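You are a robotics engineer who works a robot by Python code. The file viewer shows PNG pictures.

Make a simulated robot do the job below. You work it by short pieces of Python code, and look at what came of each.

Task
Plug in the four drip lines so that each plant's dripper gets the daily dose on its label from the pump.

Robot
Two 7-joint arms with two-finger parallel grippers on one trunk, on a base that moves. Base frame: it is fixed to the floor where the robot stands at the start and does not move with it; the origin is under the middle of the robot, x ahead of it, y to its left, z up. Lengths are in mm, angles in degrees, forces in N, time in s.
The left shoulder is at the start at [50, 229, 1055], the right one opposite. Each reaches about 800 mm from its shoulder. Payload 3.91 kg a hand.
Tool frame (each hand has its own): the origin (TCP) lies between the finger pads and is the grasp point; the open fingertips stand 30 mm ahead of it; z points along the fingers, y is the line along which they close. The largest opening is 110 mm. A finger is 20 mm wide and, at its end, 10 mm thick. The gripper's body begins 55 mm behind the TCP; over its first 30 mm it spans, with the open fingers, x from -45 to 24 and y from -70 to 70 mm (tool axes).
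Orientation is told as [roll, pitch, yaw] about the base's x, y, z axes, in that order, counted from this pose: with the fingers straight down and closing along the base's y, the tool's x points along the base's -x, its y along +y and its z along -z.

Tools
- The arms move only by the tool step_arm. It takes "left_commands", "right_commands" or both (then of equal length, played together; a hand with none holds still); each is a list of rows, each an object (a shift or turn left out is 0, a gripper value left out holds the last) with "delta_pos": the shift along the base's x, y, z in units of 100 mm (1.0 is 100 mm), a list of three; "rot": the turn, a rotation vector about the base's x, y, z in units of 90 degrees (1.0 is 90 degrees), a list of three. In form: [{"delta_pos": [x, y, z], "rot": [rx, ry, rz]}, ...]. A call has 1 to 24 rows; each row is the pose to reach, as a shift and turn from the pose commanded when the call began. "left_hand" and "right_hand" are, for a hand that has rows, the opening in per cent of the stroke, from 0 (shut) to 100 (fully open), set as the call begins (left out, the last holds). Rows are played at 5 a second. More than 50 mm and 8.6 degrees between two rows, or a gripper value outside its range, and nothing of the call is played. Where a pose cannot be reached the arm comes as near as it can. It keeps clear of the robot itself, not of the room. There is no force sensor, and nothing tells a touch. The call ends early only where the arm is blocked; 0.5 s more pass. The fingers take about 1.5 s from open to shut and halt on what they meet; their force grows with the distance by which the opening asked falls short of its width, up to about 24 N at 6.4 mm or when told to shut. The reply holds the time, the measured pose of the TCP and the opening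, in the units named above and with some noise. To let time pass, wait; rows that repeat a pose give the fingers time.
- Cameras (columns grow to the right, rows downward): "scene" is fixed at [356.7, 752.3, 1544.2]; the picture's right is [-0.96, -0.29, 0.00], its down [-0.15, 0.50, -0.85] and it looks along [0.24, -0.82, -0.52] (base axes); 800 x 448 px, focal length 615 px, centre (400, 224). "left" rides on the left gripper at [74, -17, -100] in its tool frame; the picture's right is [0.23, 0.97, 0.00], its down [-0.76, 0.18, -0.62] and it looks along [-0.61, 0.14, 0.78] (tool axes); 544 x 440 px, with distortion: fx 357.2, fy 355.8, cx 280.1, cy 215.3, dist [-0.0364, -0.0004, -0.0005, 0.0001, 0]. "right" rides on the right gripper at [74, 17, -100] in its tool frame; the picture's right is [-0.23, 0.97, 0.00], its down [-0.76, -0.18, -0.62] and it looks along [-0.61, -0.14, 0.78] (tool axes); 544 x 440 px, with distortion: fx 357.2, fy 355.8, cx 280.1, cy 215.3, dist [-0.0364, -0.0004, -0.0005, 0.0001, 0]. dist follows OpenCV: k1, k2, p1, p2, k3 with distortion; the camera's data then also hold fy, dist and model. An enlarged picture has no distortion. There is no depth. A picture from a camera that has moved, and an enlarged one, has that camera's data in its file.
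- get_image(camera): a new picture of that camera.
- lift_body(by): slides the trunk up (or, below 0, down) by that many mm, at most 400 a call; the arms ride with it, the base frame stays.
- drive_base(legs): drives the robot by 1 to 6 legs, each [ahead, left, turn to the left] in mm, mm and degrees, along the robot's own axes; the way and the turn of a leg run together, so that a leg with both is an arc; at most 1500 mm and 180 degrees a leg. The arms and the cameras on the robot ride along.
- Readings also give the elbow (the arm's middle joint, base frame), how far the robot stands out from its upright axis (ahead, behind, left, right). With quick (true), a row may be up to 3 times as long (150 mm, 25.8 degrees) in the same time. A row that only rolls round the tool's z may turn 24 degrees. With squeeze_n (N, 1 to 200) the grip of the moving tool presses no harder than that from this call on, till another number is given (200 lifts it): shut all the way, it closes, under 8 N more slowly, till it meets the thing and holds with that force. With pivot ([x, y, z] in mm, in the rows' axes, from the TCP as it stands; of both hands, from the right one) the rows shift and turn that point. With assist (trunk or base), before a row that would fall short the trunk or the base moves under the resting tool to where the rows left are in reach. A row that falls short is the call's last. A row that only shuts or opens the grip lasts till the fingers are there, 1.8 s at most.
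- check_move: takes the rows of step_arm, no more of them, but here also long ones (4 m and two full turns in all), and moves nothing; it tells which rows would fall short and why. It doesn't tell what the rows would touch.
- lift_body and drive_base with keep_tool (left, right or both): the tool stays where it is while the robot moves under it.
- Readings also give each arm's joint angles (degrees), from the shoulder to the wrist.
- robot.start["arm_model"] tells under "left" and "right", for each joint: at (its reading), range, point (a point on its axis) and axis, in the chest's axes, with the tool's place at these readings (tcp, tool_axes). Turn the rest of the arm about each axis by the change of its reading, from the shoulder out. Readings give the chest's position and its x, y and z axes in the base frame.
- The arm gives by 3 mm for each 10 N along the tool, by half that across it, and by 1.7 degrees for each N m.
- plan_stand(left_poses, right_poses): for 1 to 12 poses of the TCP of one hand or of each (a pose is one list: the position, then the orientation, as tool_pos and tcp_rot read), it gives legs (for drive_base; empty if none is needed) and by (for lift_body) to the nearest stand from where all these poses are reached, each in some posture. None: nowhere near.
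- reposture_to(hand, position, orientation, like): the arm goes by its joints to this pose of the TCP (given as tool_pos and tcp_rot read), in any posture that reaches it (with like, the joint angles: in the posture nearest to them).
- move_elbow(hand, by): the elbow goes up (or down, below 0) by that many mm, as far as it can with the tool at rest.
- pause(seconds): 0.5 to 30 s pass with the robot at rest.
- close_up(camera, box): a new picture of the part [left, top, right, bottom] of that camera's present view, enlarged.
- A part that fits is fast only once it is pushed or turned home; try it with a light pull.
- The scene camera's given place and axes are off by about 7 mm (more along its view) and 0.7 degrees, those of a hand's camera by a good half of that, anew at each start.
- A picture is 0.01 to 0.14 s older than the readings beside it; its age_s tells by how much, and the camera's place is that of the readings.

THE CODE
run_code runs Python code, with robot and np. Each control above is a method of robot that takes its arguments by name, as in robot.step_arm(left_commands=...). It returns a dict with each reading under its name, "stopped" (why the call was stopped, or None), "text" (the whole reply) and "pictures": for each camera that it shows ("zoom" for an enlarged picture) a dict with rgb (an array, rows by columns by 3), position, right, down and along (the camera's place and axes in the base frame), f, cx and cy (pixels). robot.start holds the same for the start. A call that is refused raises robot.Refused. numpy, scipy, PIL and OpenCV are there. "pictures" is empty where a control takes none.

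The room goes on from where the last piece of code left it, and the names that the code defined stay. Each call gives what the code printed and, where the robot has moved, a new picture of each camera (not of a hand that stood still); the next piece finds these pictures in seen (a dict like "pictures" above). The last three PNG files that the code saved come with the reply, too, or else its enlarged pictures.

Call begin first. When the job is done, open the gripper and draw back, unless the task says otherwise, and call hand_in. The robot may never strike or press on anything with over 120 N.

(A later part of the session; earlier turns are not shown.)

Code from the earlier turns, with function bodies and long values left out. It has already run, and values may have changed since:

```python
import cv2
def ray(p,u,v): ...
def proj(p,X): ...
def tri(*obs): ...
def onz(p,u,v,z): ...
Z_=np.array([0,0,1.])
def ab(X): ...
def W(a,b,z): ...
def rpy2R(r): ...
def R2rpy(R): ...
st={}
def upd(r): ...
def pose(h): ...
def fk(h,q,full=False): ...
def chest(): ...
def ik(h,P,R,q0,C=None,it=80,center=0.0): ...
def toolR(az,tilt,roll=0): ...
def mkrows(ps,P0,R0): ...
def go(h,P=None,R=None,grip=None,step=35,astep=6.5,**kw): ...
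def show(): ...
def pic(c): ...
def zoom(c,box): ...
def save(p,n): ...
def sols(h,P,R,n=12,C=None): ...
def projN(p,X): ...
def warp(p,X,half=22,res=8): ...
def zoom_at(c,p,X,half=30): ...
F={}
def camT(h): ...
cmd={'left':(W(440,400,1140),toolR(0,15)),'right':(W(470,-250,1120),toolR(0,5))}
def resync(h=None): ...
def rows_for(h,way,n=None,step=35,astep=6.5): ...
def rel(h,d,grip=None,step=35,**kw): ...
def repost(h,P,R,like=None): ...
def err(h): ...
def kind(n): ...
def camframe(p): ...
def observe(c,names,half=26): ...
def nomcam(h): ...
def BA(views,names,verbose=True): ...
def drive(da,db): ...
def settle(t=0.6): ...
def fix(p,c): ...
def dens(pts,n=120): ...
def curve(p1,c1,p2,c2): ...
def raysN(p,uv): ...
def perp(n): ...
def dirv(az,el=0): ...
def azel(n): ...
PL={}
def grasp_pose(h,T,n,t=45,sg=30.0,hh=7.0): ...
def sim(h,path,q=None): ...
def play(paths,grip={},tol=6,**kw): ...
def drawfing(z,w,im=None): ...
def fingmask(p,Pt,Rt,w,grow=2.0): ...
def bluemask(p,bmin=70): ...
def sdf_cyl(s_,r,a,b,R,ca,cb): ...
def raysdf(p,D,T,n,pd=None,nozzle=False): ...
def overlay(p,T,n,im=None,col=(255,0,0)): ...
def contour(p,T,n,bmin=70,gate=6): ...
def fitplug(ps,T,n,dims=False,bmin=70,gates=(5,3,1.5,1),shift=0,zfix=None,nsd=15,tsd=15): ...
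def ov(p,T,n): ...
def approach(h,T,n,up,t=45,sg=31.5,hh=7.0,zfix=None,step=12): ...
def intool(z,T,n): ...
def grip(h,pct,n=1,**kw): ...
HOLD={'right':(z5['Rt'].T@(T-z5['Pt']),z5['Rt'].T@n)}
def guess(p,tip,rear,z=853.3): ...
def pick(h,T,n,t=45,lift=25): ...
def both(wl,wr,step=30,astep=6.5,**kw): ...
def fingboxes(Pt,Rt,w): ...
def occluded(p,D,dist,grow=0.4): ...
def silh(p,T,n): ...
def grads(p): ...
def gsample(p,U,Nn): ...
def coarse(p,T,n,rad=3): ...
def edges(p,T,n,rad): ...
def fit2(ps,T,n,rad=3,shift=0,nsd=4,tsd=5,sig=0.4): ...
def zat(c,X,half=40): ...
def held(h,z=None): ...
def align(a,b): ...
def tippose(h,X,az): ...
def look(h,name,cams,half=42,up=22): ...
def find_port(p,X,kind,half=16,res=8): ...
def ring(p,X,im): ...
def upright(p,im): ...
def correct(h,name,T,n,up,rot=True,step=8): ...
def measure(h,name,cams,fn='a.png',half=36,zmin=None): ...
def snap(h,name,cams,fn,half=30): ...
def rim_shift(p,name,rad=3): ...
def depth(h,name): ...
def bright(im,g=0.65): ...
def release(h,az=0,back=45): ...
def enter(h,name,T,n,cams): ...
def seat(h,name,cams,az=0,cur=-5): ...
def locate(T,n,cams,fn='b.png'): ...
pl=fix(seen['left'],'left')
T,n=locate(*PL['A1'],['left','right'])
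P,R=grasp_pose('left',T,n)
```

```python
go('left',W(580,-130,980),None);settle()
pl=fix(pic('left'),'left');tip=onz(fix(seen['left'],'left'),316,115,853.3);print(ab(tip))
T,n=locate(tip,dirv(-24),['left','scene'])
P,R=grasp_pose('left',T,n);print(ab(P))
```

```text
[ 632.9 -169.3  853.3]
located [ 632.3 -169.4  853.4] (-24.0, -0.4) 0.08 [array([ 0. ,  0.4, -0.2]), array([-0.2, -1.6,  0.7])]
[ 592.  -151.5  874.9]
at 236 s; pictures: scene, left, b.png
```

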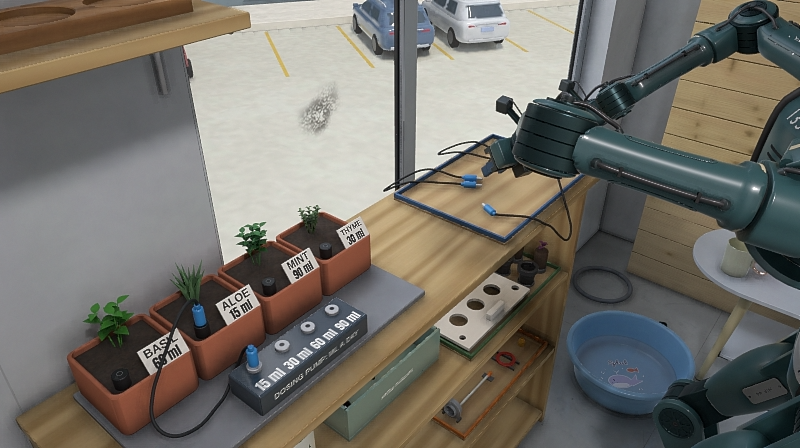

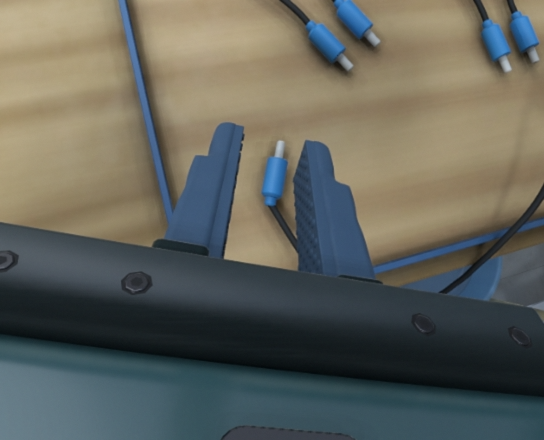

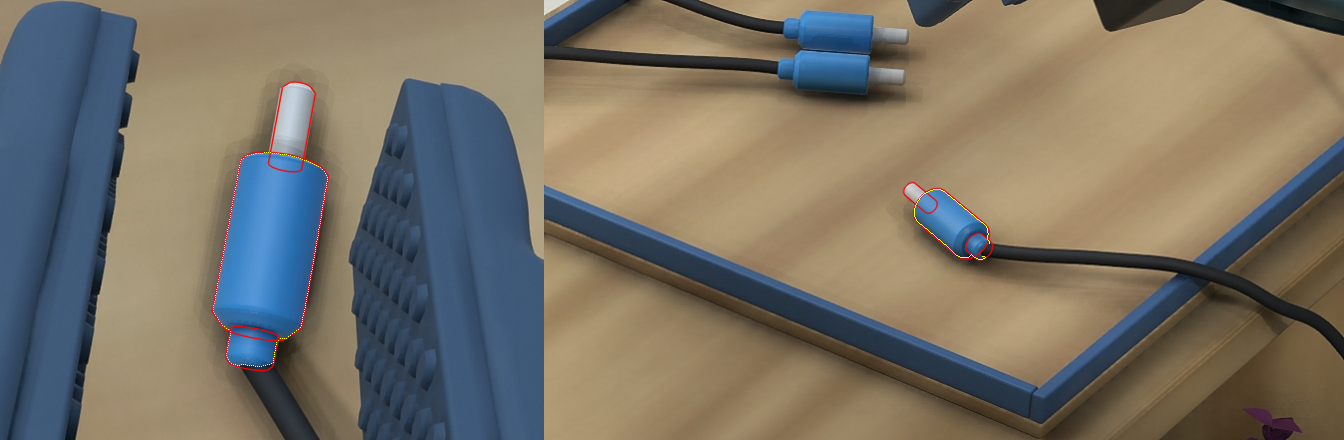

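```python
go('left',P+Z_*35,R,step=25);settle()
T,n=pick('left',T,n)
def rollup(bc):
    both([(W(600,bc+100,990),toolR(-15,45,180)),(W(570,bc+110,1080),toolR(0,45,180))],[(W(600,bc-100,1000),toolR(3,45,-180)),(W(570,bc-110,1080),toolR(0,45,-180))],step=20,astep=5)
    both([(None,toolR(0,45,90)),(W(550,bc+110,1090),toolR(0,45,0))],[(None,toolR(0,45,-90)),(W(550,bc-110,1090),toolR(0,45,0))]);settle(1)
def checkhold():
    ims=[]
    for h in('left','right'):
        T,n=held(h);z=zat(h,T-n*22,30);T,n,e=fit2([z],*held(h,z));print(h,intool(z,T,n),e,st[h+'_gripper_width']);ims.append(upright(z,ov(z,T,n)))
        HOLD[h]=(z['Rt'].T@(T-z['Pt']),z['Rt'].T@n)
    save(bright(np.hstack(ims)),'b.png')
if 'left' in HOLD and st['left_gripper_width']>12:
    rollup(-240);checkhold();show()
```

```text
plug [ 632.9 -170.9  851.1] (-23.8, -0.3) 0.05 258 move [  1.9   1.  -27.8]
plug [ 632.9 -169.8  853.6] (-23.7, 0.7) 0.06 272 move [-1.7 -0.2 -6.6]
('c', array([-5.6, -0. , 24.1]), 'tip', array([16.9,  0.1, 46.1]), 'ang xz', 45.7, 'y', 0.2) 0.07 (array([ 1.6, -2.2, -0.2]), array([0.3, 0.3, 0.1]))
('c', array([-6.8, -0. , 25.8]), 'tip', array([15.1,  0.7, 48.4]), 'ang xz', 44.1, 'y', 1.4) 0.05 13.5
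left ('c', array([-6. , -0.3, 23.8]), 'tip', array([16.4,  0.8, 45.9]), 'ang xz', 45.4, 'y', 1.9) [(94, 0.06)] 13.6
right ('c', array([-5.3, -0.3, 25.6]), 'tip', array([17.4, -0.3, 47.5]), 'ang xz', 46.1, 'y', -0.1) [(94, 0.07)] 13.4
left ab [ 550.4 -131.1 1089.6] rpy [-0.2, -45.4, -23.0] w 13.6 q [86.5, 16.5, -76.7, 98.7, 44.0, -91.7, 74.2] elbow [ 343.4  154.5 1160.4]
right ab [ 549.7 -350.9 1089.8] rpy [0.0, -45.2, -23.1] w 13.4 q [99.5, 53.0, -91.6, 114.9, 56.4, -73.9, 68.6] elbow [ 261.3 -609.4 1204.9]
chest [   2.3 -151.3 1171.7] base [-59.5, -138.4, -21.5] t 254.9
at 255 s; pictures: scene, right, left, a.png, b.png
```

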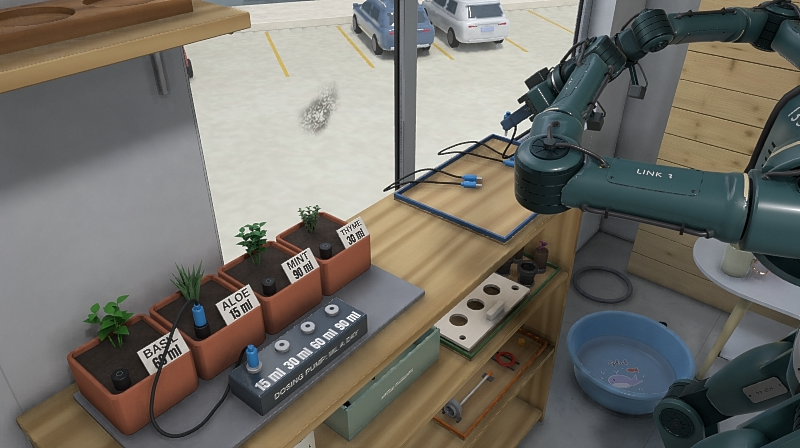

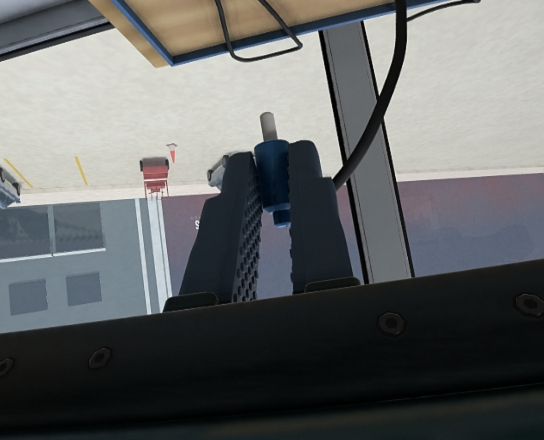

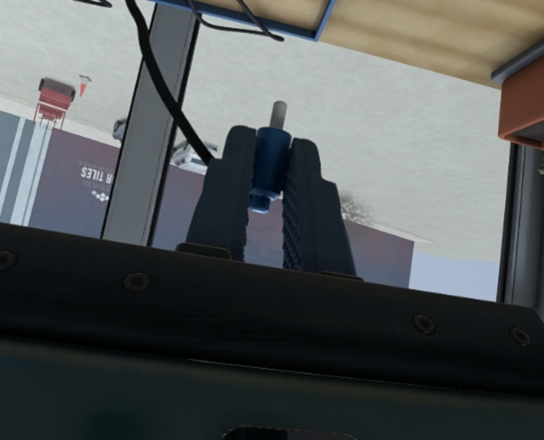

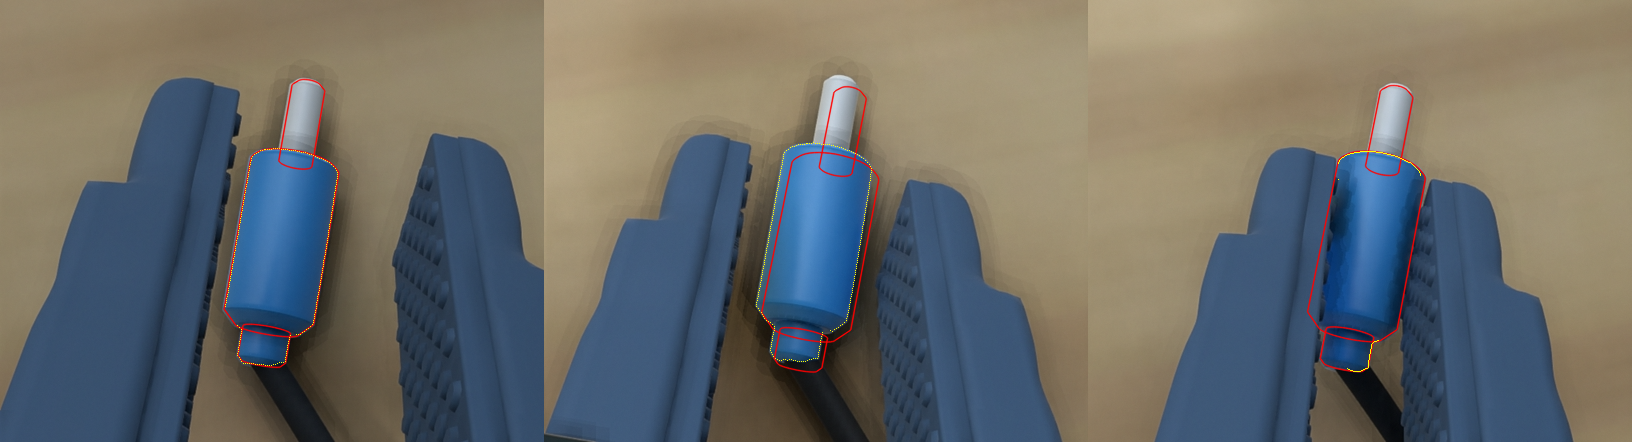

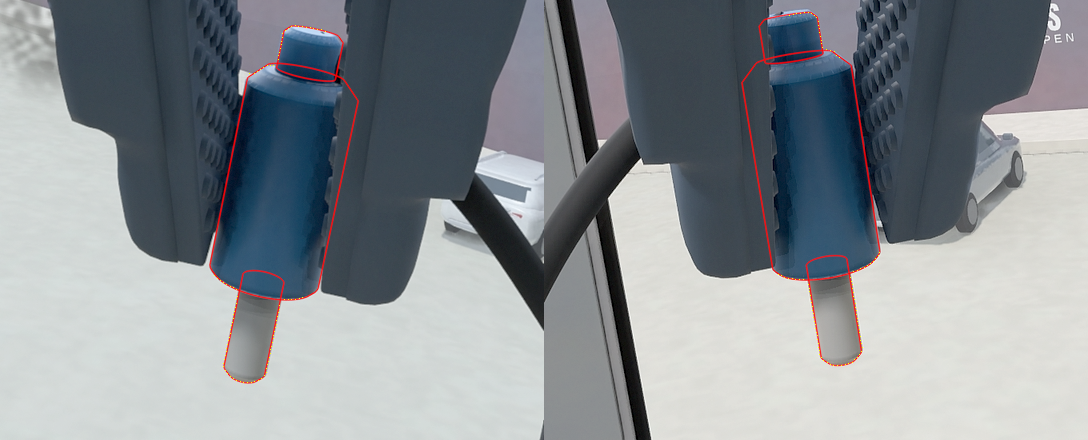

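```python
drive(0,510);show()
both([tippose('left',F['mint']+W(-70,0,90),0),tippose('left',F['mint']+Z_*35,0)],[tippose('right',W(580,140,1050),30),tippose('right',W(590,140,1050),40)],step=20,astep=5);settle(1)
T,n,zs=measure('left','mint',['left','right'],'a.png')
```

```text
left ab [ 556.5  365.7 1089.8] rpy [-0.3, -45.4, -24.5] w 13.5 q [86.5, 16.5, -76.7, 98.7, 44.0, -91.7, 74.2] elbow [ 359.2  656.4 1159.8]
right ab [ 550.8  146.3 1088.7] rpy [0.0, -45.1, -24.7] w 13.4 q [99.5, 53.0, -91.6, 114.9, 56.4, -73.9, 68.6] elbow [ 255.3 -104.7 1204.7]
chest [   7.7  359.5 1172. ] base [147.4, 325.3, -22.8] t 260.6
   left port q 0.8 shift [ 0.5 -0.6  0.7]
   right port q 0.75 shift [-0.9  0.4 -0.4]
tip-port [ 0.8 -0.5 35.8] lean a,b deg [ 0.8 -0.4] [(93, 0.06), (77, 0.13)] ('c', array([-5.9, -0.2, 24.3]), 'tip', array([16.3,  0.7, 46.6]), 'ang xz', 44.8, 'y', 1.6)
at 264 s; pictures: scene, right, left, a.png
```

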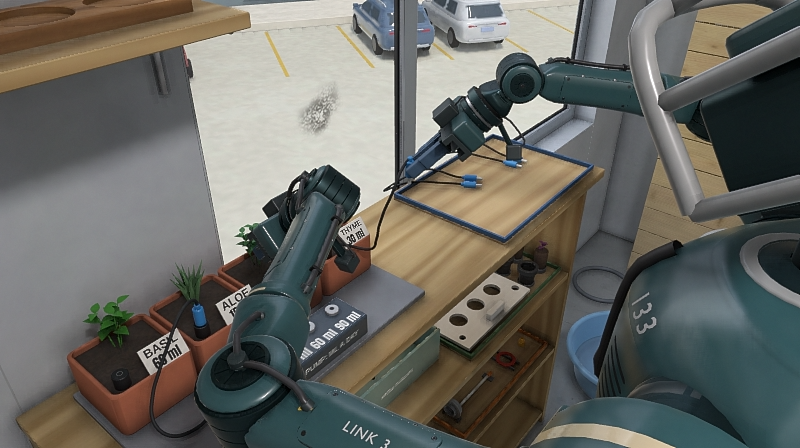

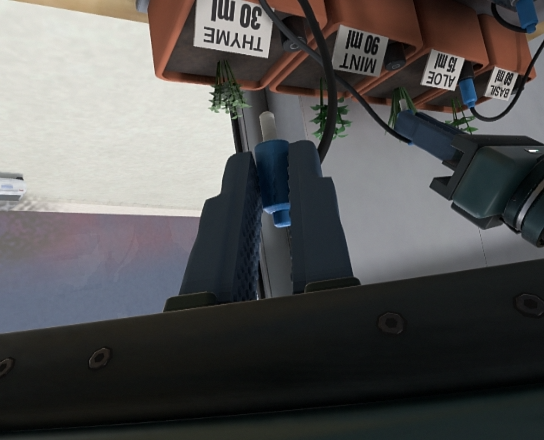

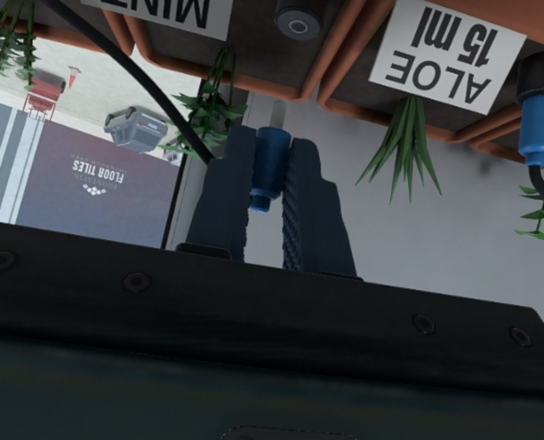

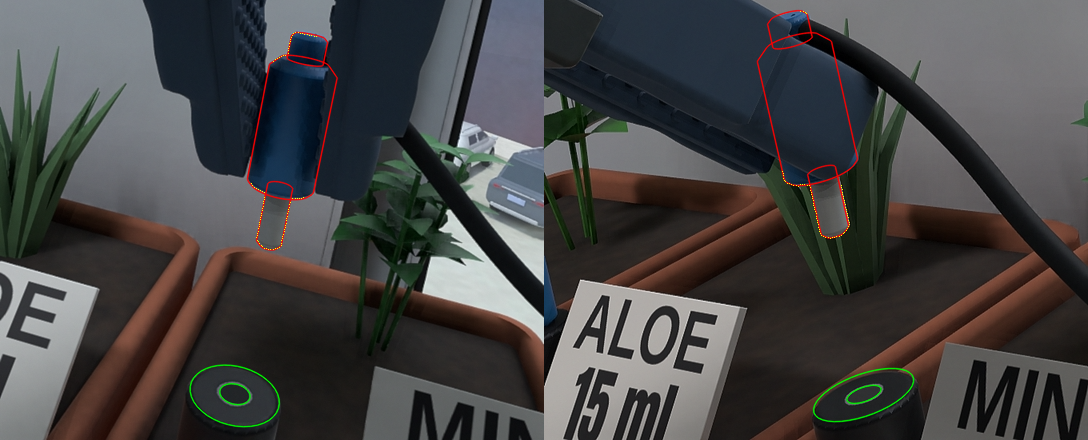

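```python
go('right',*tippose('right',W(535,150,1040),38),step=15)
correct('left','mint',T,n,5)
T,n,zs=measure('left','mint',['left','right'],'a.png')
```

```text
left port q 0.69 shift [ 0.1 -0.1  0.1]
   right port q 0.64 shift [-1.3  0.9 -0.7]
tip-port [ 0.2 -0.8  4.3] lean a,b deg [-0.3  0. ] [(87, 0.14), (77, 0.08)] ('c', array([-5.9, -0.2, 24. ]), 'tip', array([16.2,  0.6, 46.4]), 'ang xz', 44.8, 'y', 1.4)
at 268 s; pictures: scene, right, left, a.png
```

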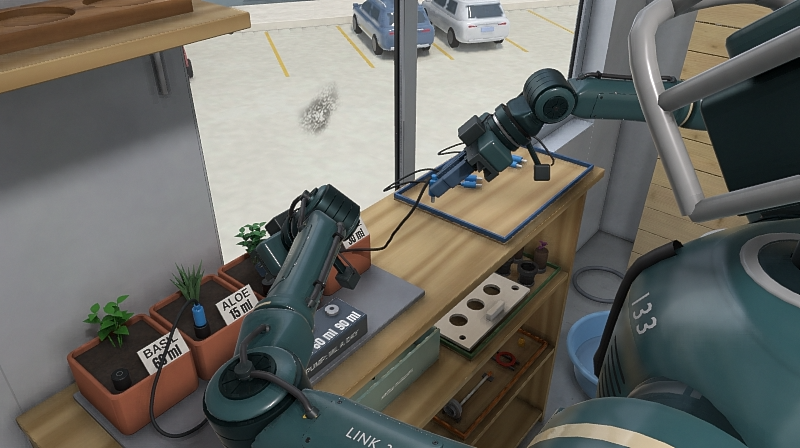

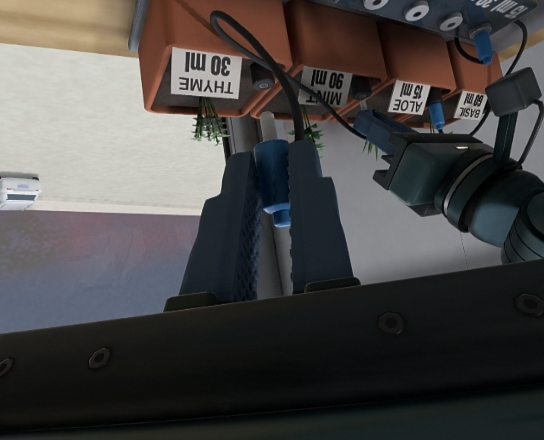

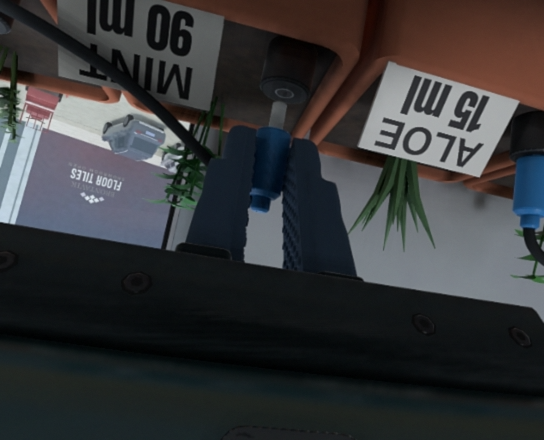

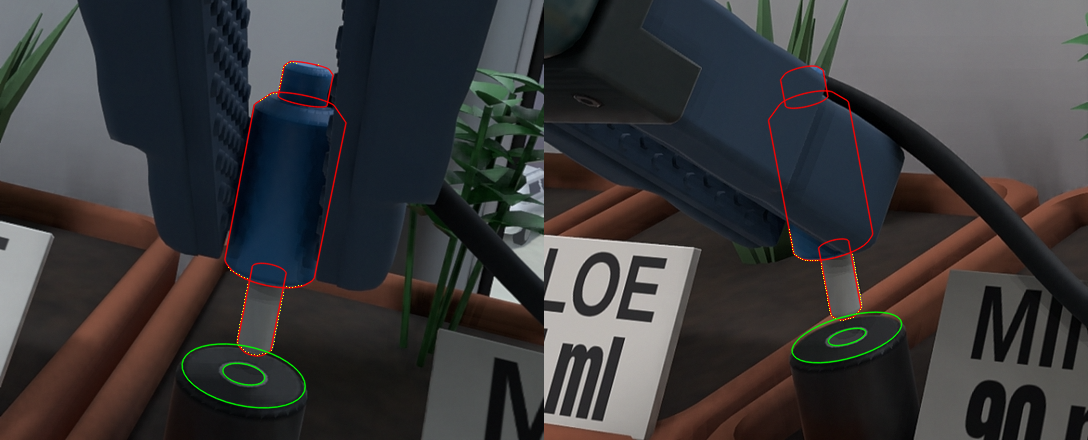

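```python
def insert(h,name,T,n,zs,cams,az=0):
    HOLD[h]=(zs[0]['Rt'].T@(T-zs[0]['Pt']),zs[0]['Rt'].T@n)
    d=F[name]-T;d[2]=0
    if np.linalg.norm(d)>2.5:print('too far off');return False
    rel(h,d);settle(0.5);z,T1,_=depth(h,name)
    dz=F[name][2]-T[2]-5
    rel(h,[0,0,dz],step=2);settle();z,T2,n2=depth(h,name);print(err(h),'tip',ab(T2-F[name]),'went',round(T2[2]-T1[2],1),'of',round(dz,1))
    ps=[zat(c,F[name]+Z_*14,26) for c in cams];save(bright(np.hstack([upright(p,p['rgb']) for p in ps])),'b.png')
    if T2[2]-F[name][2]>-3 or (T2[2]-T1[2])-dz>2.2: print('not in');return False
    return seat(h,name,cams,az)
print(insert('left','mint',T,n,zs,['left','right']))
```

```text
(array([1.1, 0. , 1.8]), array([-0.1, -0.2,  0.1])) tip [-0.4  1.2 -4.3] went -9.2 of -9.3
at catch [-0.3  0.8 -8.1]
4 [-0.9  0.2  4.4] tip [ -0.4   0.8 -10. ] [-5.8  0.  24.3]
5.5 [-1.4  0.6  5.2] tip [ -0.8   2.1 -11.3] [-5.7  0.1 24.3]
7 [-1.3  0.5  4. ] tip [  0.1   1.4 -13.3] [-5.7 -0.1 24.2]
eased [0.8 0.5 1.4] tip [  0.1   1.6 -13.4]
pull [ 1.5  0.5 -0.8] tip [ -0.3   0.9 -14. ]
True
at 280 s; pictures: scene, left, b.png, c.png
```

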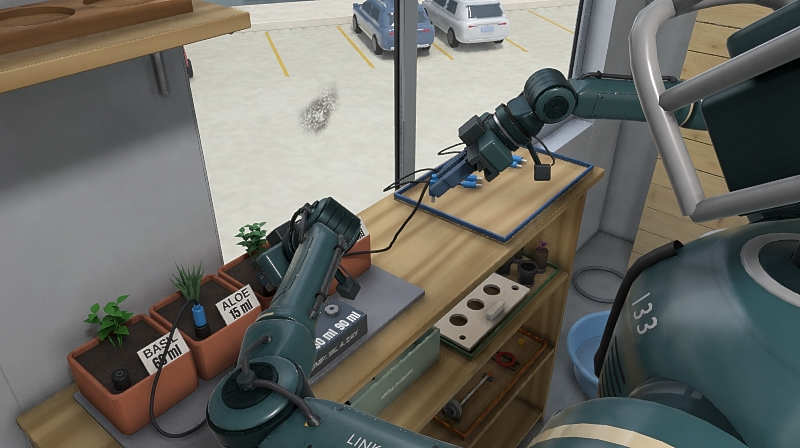

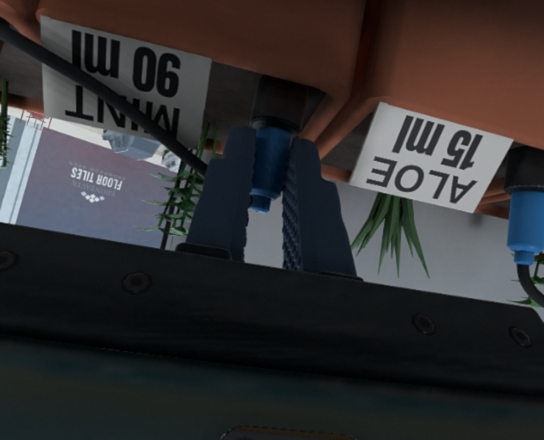

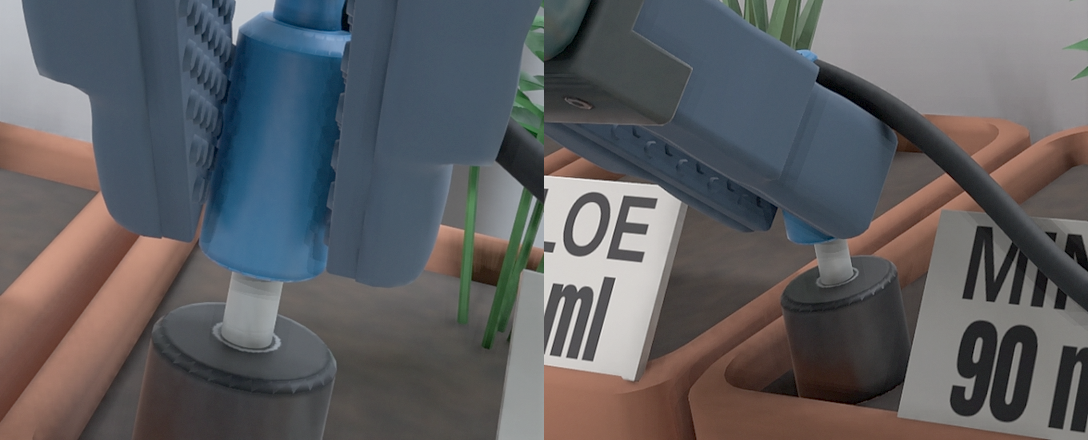

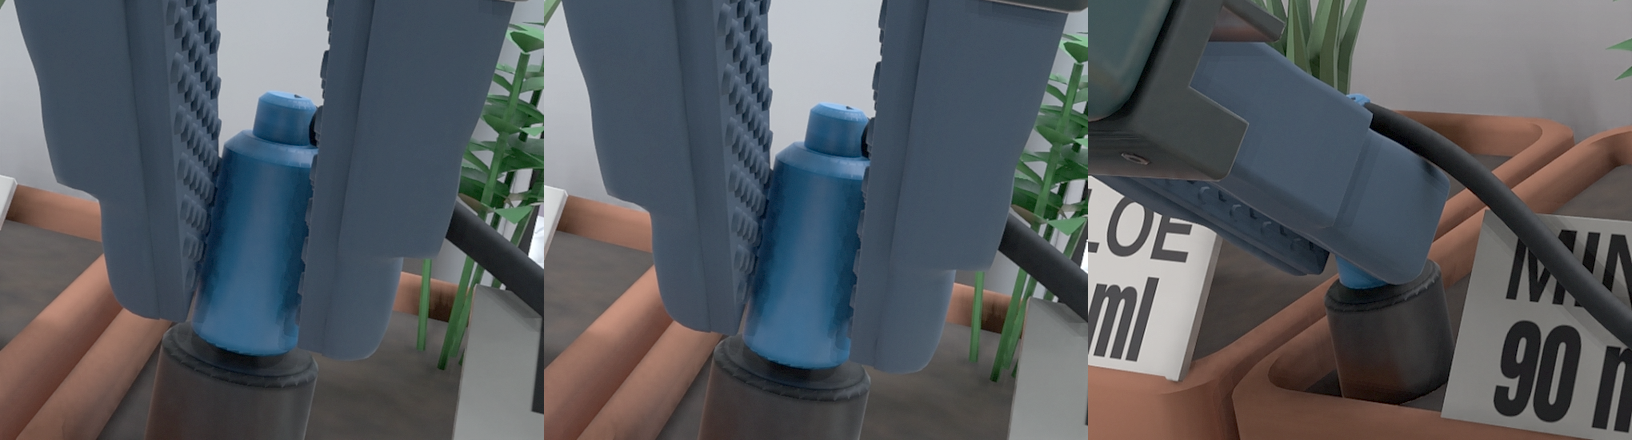

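```python
release('left')
go('left',W(550,470,1050),toolR(-20,45),grip=100)
go('left',W(510,600,1030),toolR(-55,35))
play({'right':rows_for('right',[(W(520,270,1090),toolR(35,40)),(W(520,320,1085),toolR(40,12)),(W(530,310,1085),toolR(40,45))],step=15,astep=4)});settle()
save(bright(cv2.rotate(pic('left')['rgb'],cv2.ROTATE_180)),'a.png')
play({'right':rows_for('right',[tippose('right',W(570,230,1030),25),tippose('right',W(575,200,950),10)],step=12,astep=3)});settle()
save(bright(cv2.rotate(pic('left')['rgb'],cv2.ROTATE_180)),'b.png')
```

```text
at 297 s; pictures: scene, right, left, a.png, b.png
```

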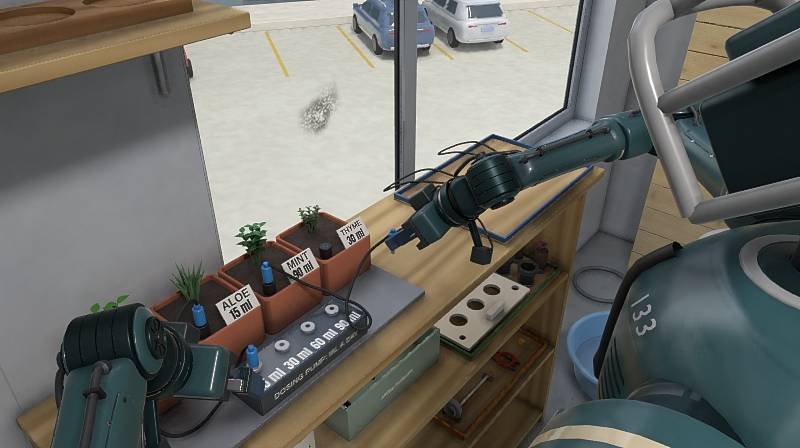

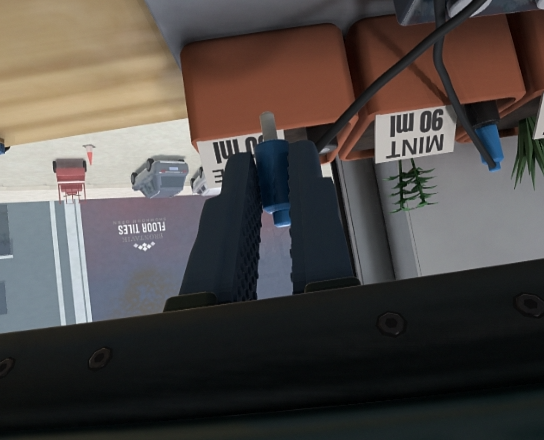

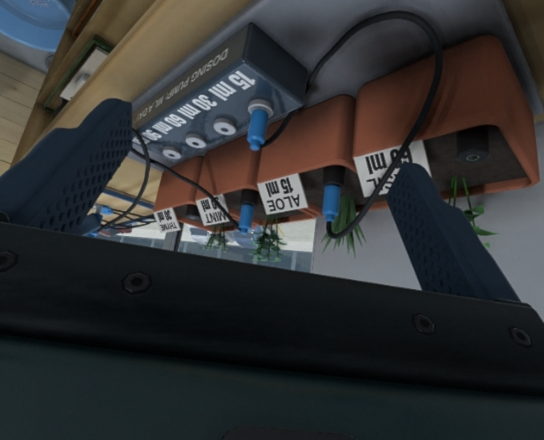

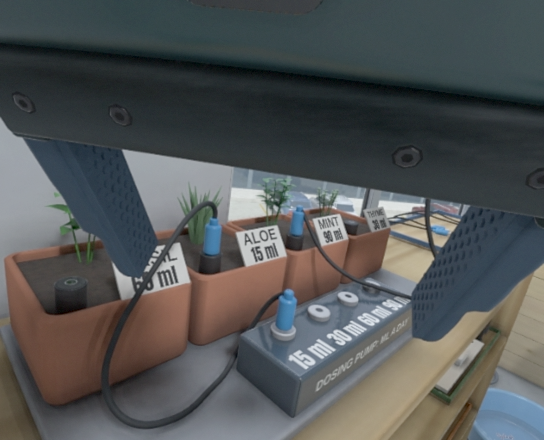

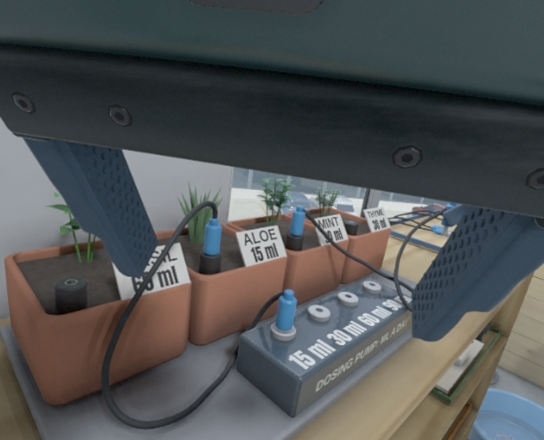

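```python
save(zoom('scene',[240,215,440,345]),'a.png')
play({'right':rows_for('right',[tippose('right',W(590,120,960),20),tippose('right',W(600,55,960),25)],step=10,astep=3)});settle(1)
save(zoom('scene',[240,190,480,345]),'b.png')
```

```text
at 302 s; pictures: scene, right, a.png, b.png
```

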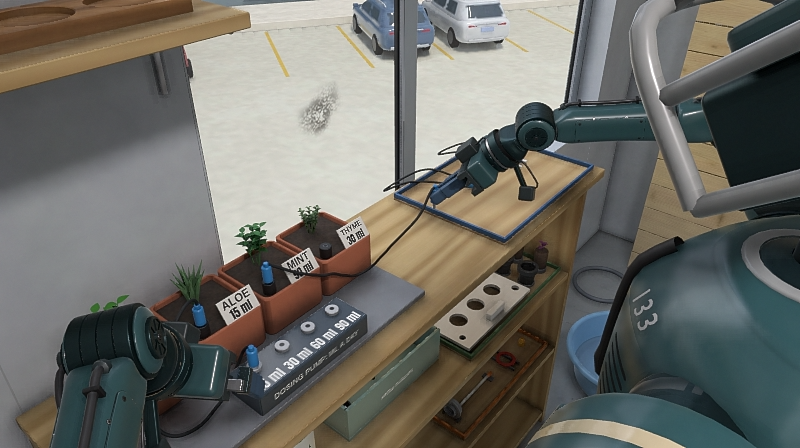

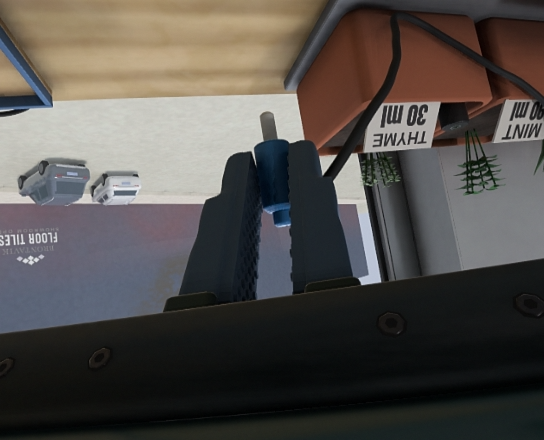

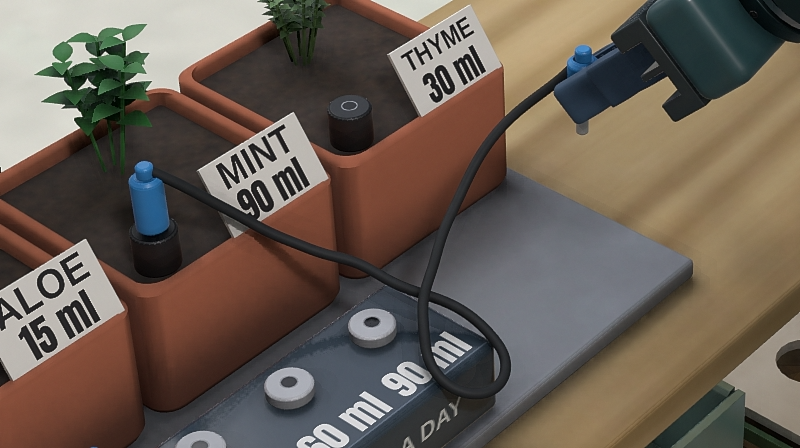

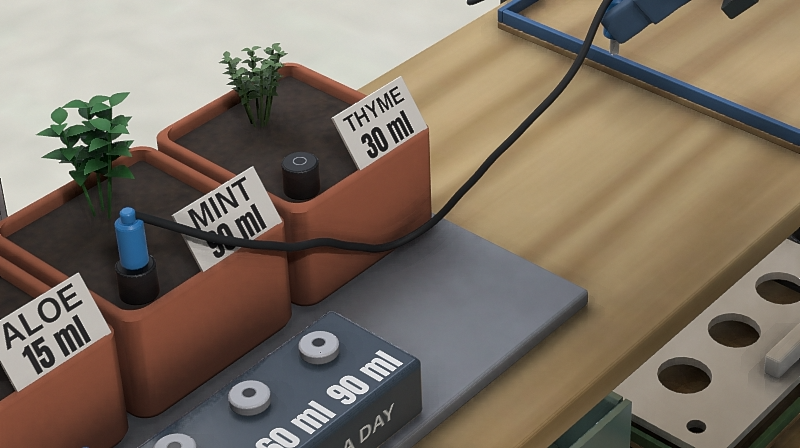

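```python
play({'right':rows_for('right',[tippose('right',W(570,110,900),25),tippose('right',W(520,190,895),15),tippose('right',W(515,270,925),5),tippose('right',W(545,316,935),0),tippose('right',F['p90']+W(-3,0,35),0)],step=10,astep=3)});settle(1)
go('left',W(520,520,1010),toolR(-55,30));settle()
T,n,zs=measure('right','p90',['right','left'],'a.png')
```

```text
right port q 0.92 shift [-0.3 -0.7 -0.3]
   left port q 0.95 shift [-0.1  0.2 -0.4]
tip-port [-5.7 -2.3 36.4] lean a,b deg [-0.3  0.1] [(95, 0.1), (63, 0.14)] ('c', array([-4.7, -0.1, 24.3]), 'tip', array([18.1, -0.1, 46.2]), 'ang xz', 46.1, 'y', 0.1)
at 313 s; pictures: scene, right, left, a.png
```

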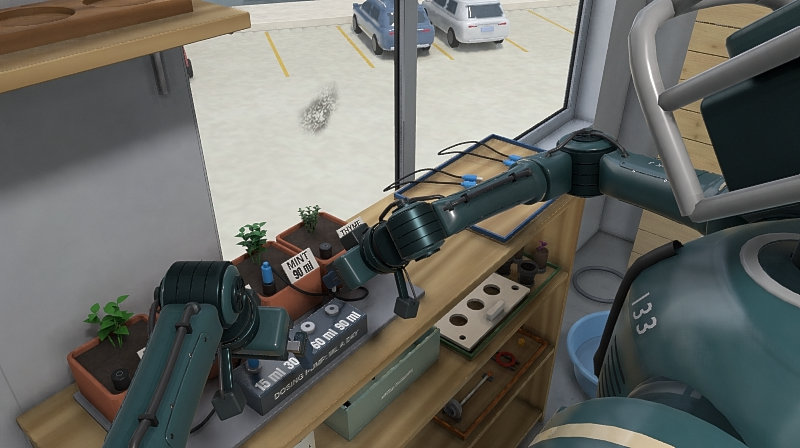

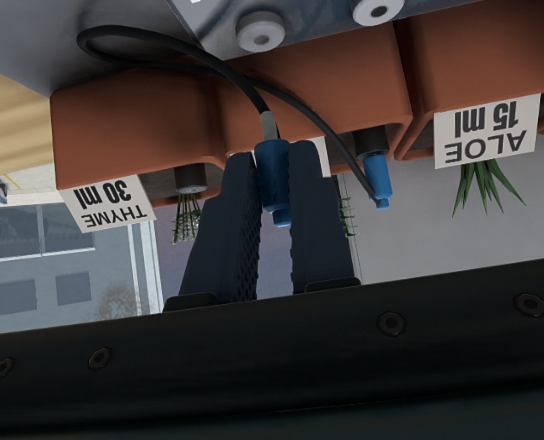

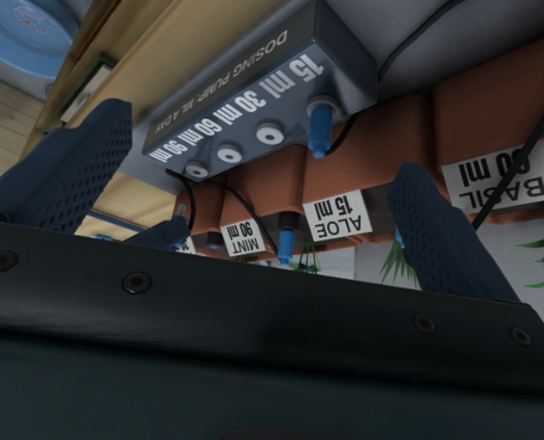

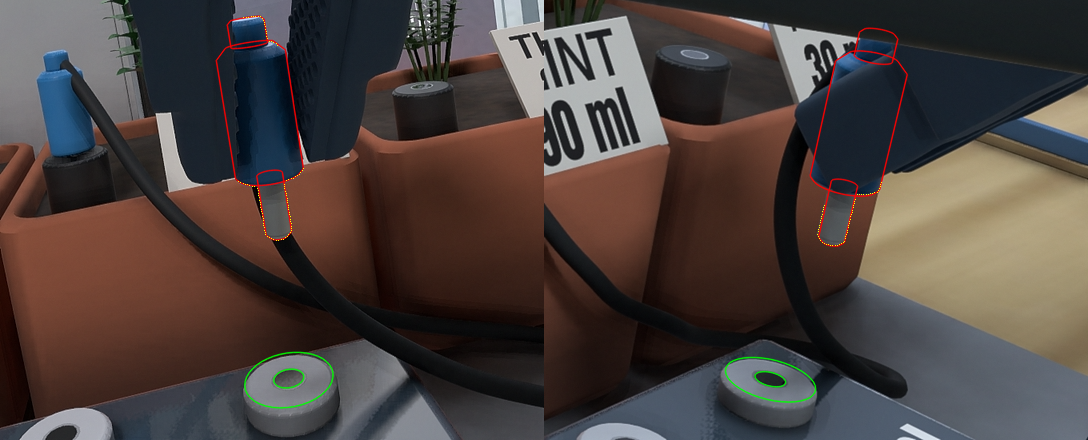

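```python
correct('right','p90',T,n,5)
T,n,zs=measure('right','p90',['right','left'],'a.png')
```

```text
right port q 0.63 shift [ 0.  -1.   0.3]
   left port q 0.7 shift [-0.2  0.1 -0.4]
tip-port [0.5 1.6 5.6] lean a,b deg [0.9 0.3] [(91, 0.1), (70, 0.05)] ('c', array([-4.3, -0.1, 24. ]), 'tip', array([18.2,  0.1, 46. ]), 'ang xz', 45.8, 'y', 0.3)
at 315 s; pictures: scene, right, a.png
```

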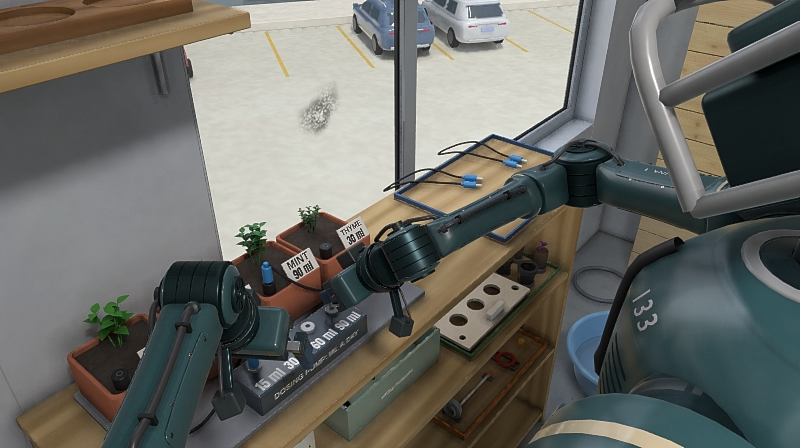

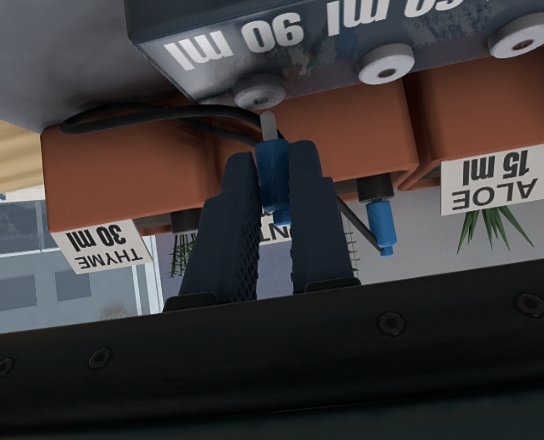

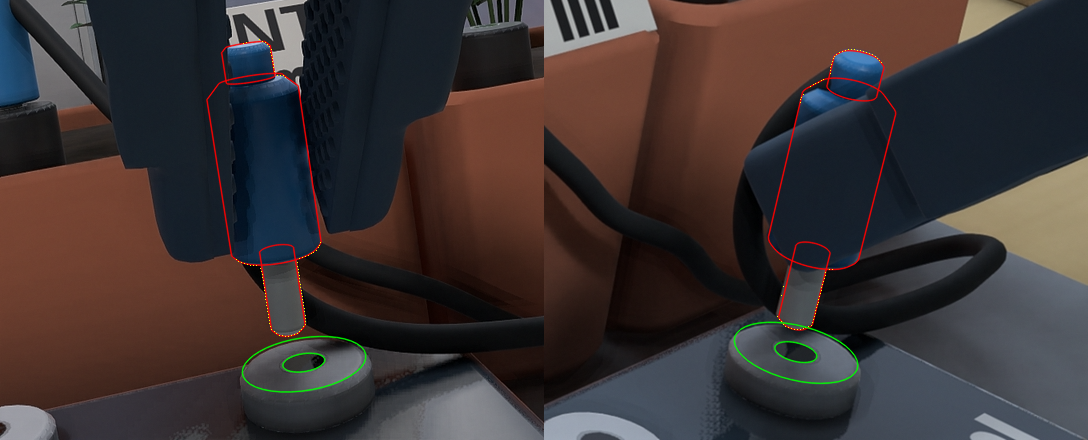

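```python
HOLD['right']=(zs[0]['Rt'].T@(T-zs[0]['Pt']),zs[0]['Rt'].T@n)
d=F['p90']-T;d[2]=0;rel('right',d);settle()
T,n,zs=measure('right','p90',['right','left'],'a.png')
if np.linalg.norm((T-F['p90'])[:2])<1.2: enter('right','p90',T,n,['right','left','scene'])
```

```text
right port q 0.62 shift [-0.2 -0.7 -0.2]
   left port q 0.68 shift [-0.2  0.1 -0.4]
tip-port [-0.3  0.9  5.6] lean a,b deg [0.9 0.2] [(92, 0.13), (70, 0.06)] ('c', array([-4.2, -0. , 23.8]), 'tip', array([18.3,  0.1, 45.8]), 'ang xz', 45.6, 'y', 0.3)
(array([-1.9,  0.9,  1.4]), array([ 0.1, -0.2,  0.2])) tip [ 0.2  0.5 -4.1]
at 319 s; pictures: scene, right, a.png, b.png
```

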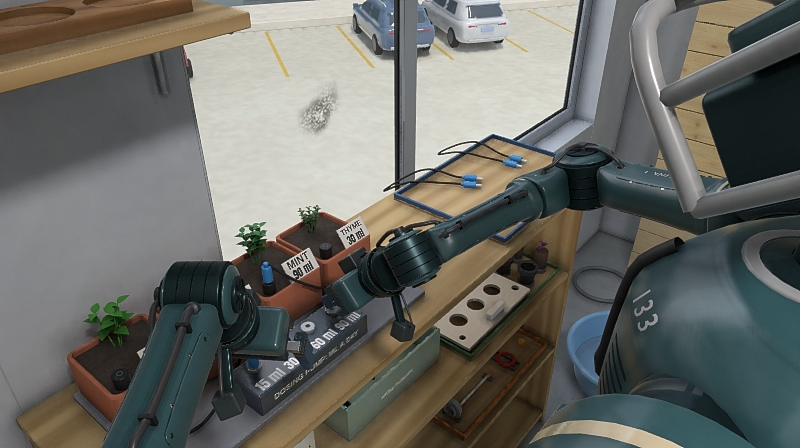

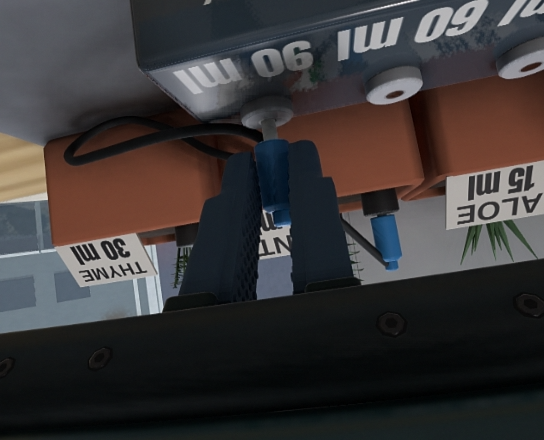

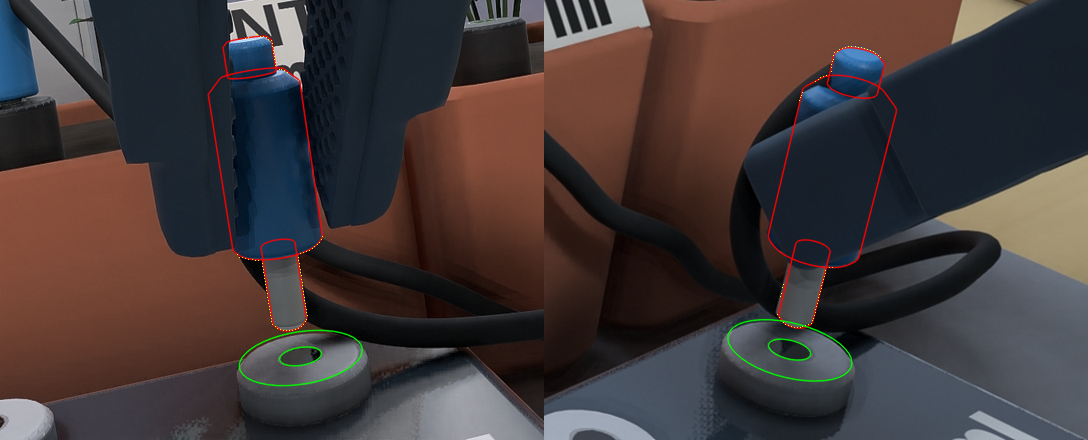

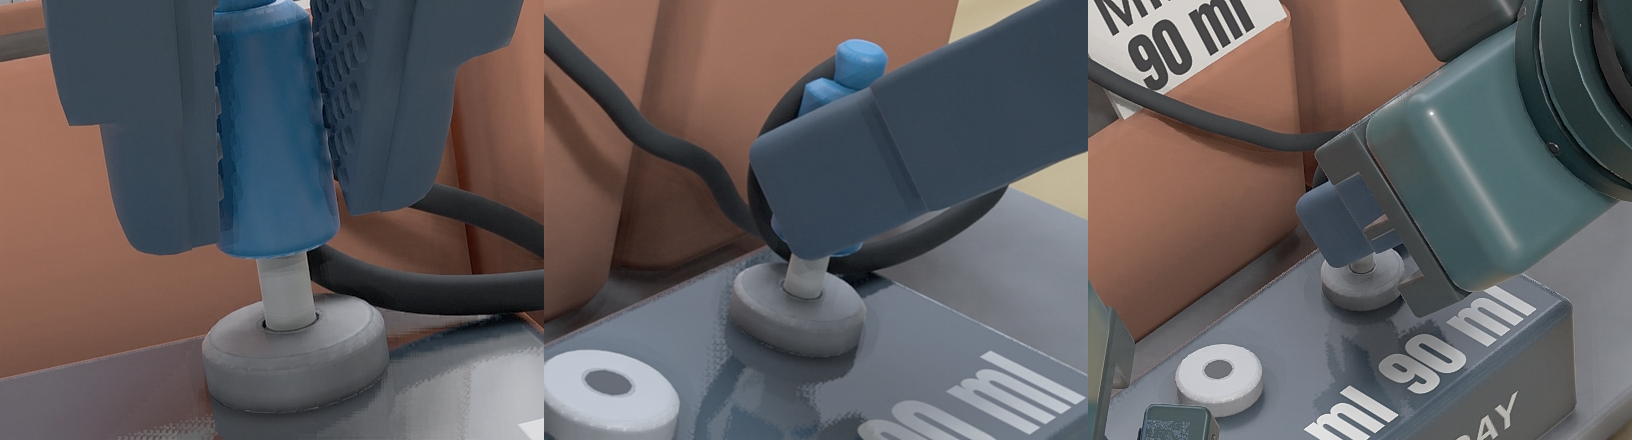

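```python
print(seat('right','p90',['right','left']))
```

```text
at catch [ 0.1  0.5 -7.5]
4 [-2.5  1.4  5.2] tip [ 0.4  1.  -9. ] [-4.4 -0.1 24.3]
5.5 [-3.3 -0.1  5.7] tip [  0.1   0.2 -10. ] [-4.4 -0.1 24.3]
7 [-3.4  1.4  5.7] tip [  0.2   0.9 -12.5] [-4.3 -0.  24.2]
8 [-3.7  1.4  6.2] tip [  0.2   0.9 -13. ] [-4.3 -0.  24.2]
eased [-1.2  1.4  2.6] tip [ -0.    0.7 -12.7]
pull [-0.6  1.3  0.5] tip [  0.7   1.3 -12.8]
True
at 329 s; pictures: scene, right, c.png
```

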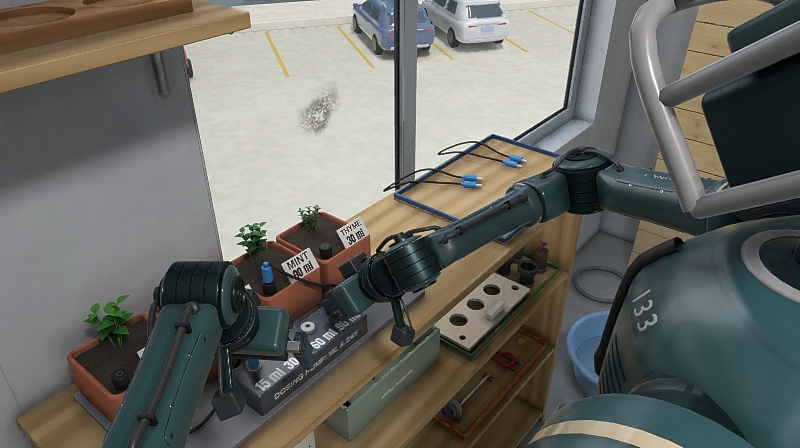

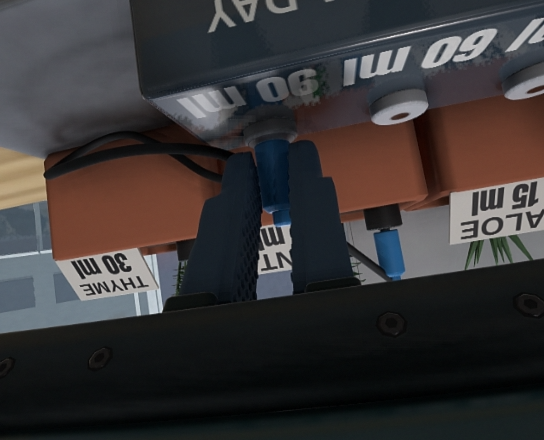

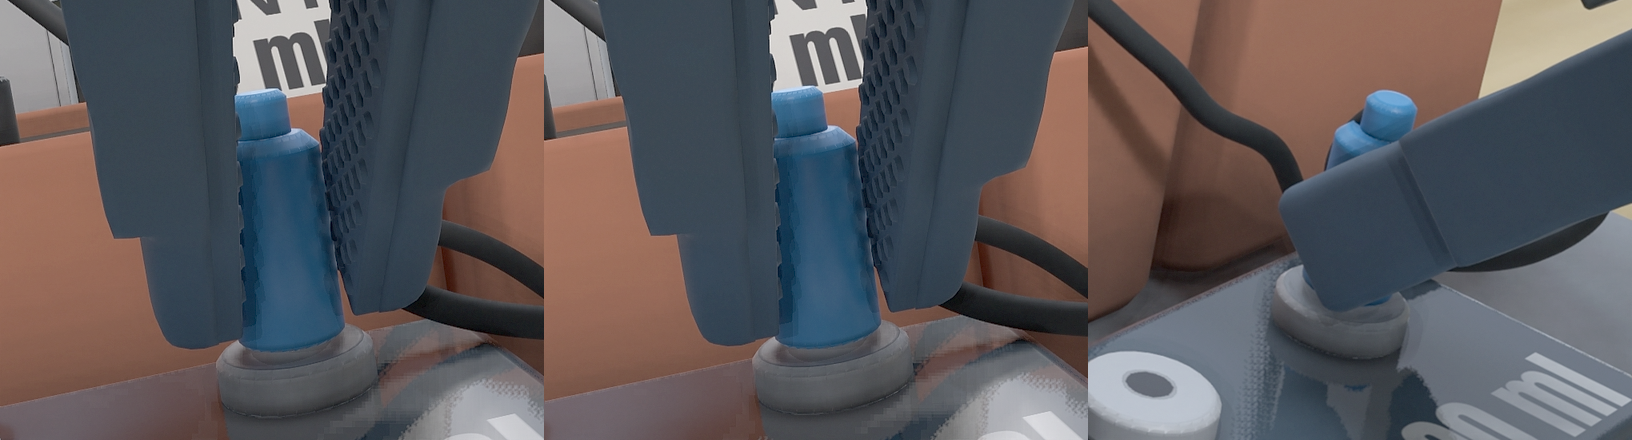

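```python
rel('right',W(-1,0,3.3),step=1,tol=14);settle();z,T,n=depth('right','p90');print(err('right')[0],ab(T-F['p90']));save(bright(upright(z,z['rgb'])),'b.png')
rel('right',W(0,0,-2.2),step=1,tol=14)
release('right')
both([(W(520,540,1080),toolR(-20,30))],[(W(520,250,1080),toolR(0,30))]);settle()
save(bright(cv2.rotate(pic('right')['rgb'],cv2.ROTATE_180)),'a.png');show()
```

```text
[-0.   1.2 -0.6] [  1.    1.7 -12.8]
left ab [ 521.9  541.  1080.4] rpy [-0.2, -30.1, -43.1] w 110.1 q [89.9, 50.9, -76.2, 110.2, 76.0, -79.3, 39.3] elbow [ 265.7  816.7 1178.1]
right ab [ 518.9  249.5 1080.9] rpy [0.0, -29.8, -22.7] w 23.5 q [91.1, 34.0, -77.7, 107.6, 66.3, -92.6, 70.1] elbow [ 326.6  -27.9 1181.8]
chest [   8.4  358.8 1172.5] base [147.4, 325.3, -22.8] t 336.9
at 337 s; pictures: scene, right, left, b.png, a.png
```

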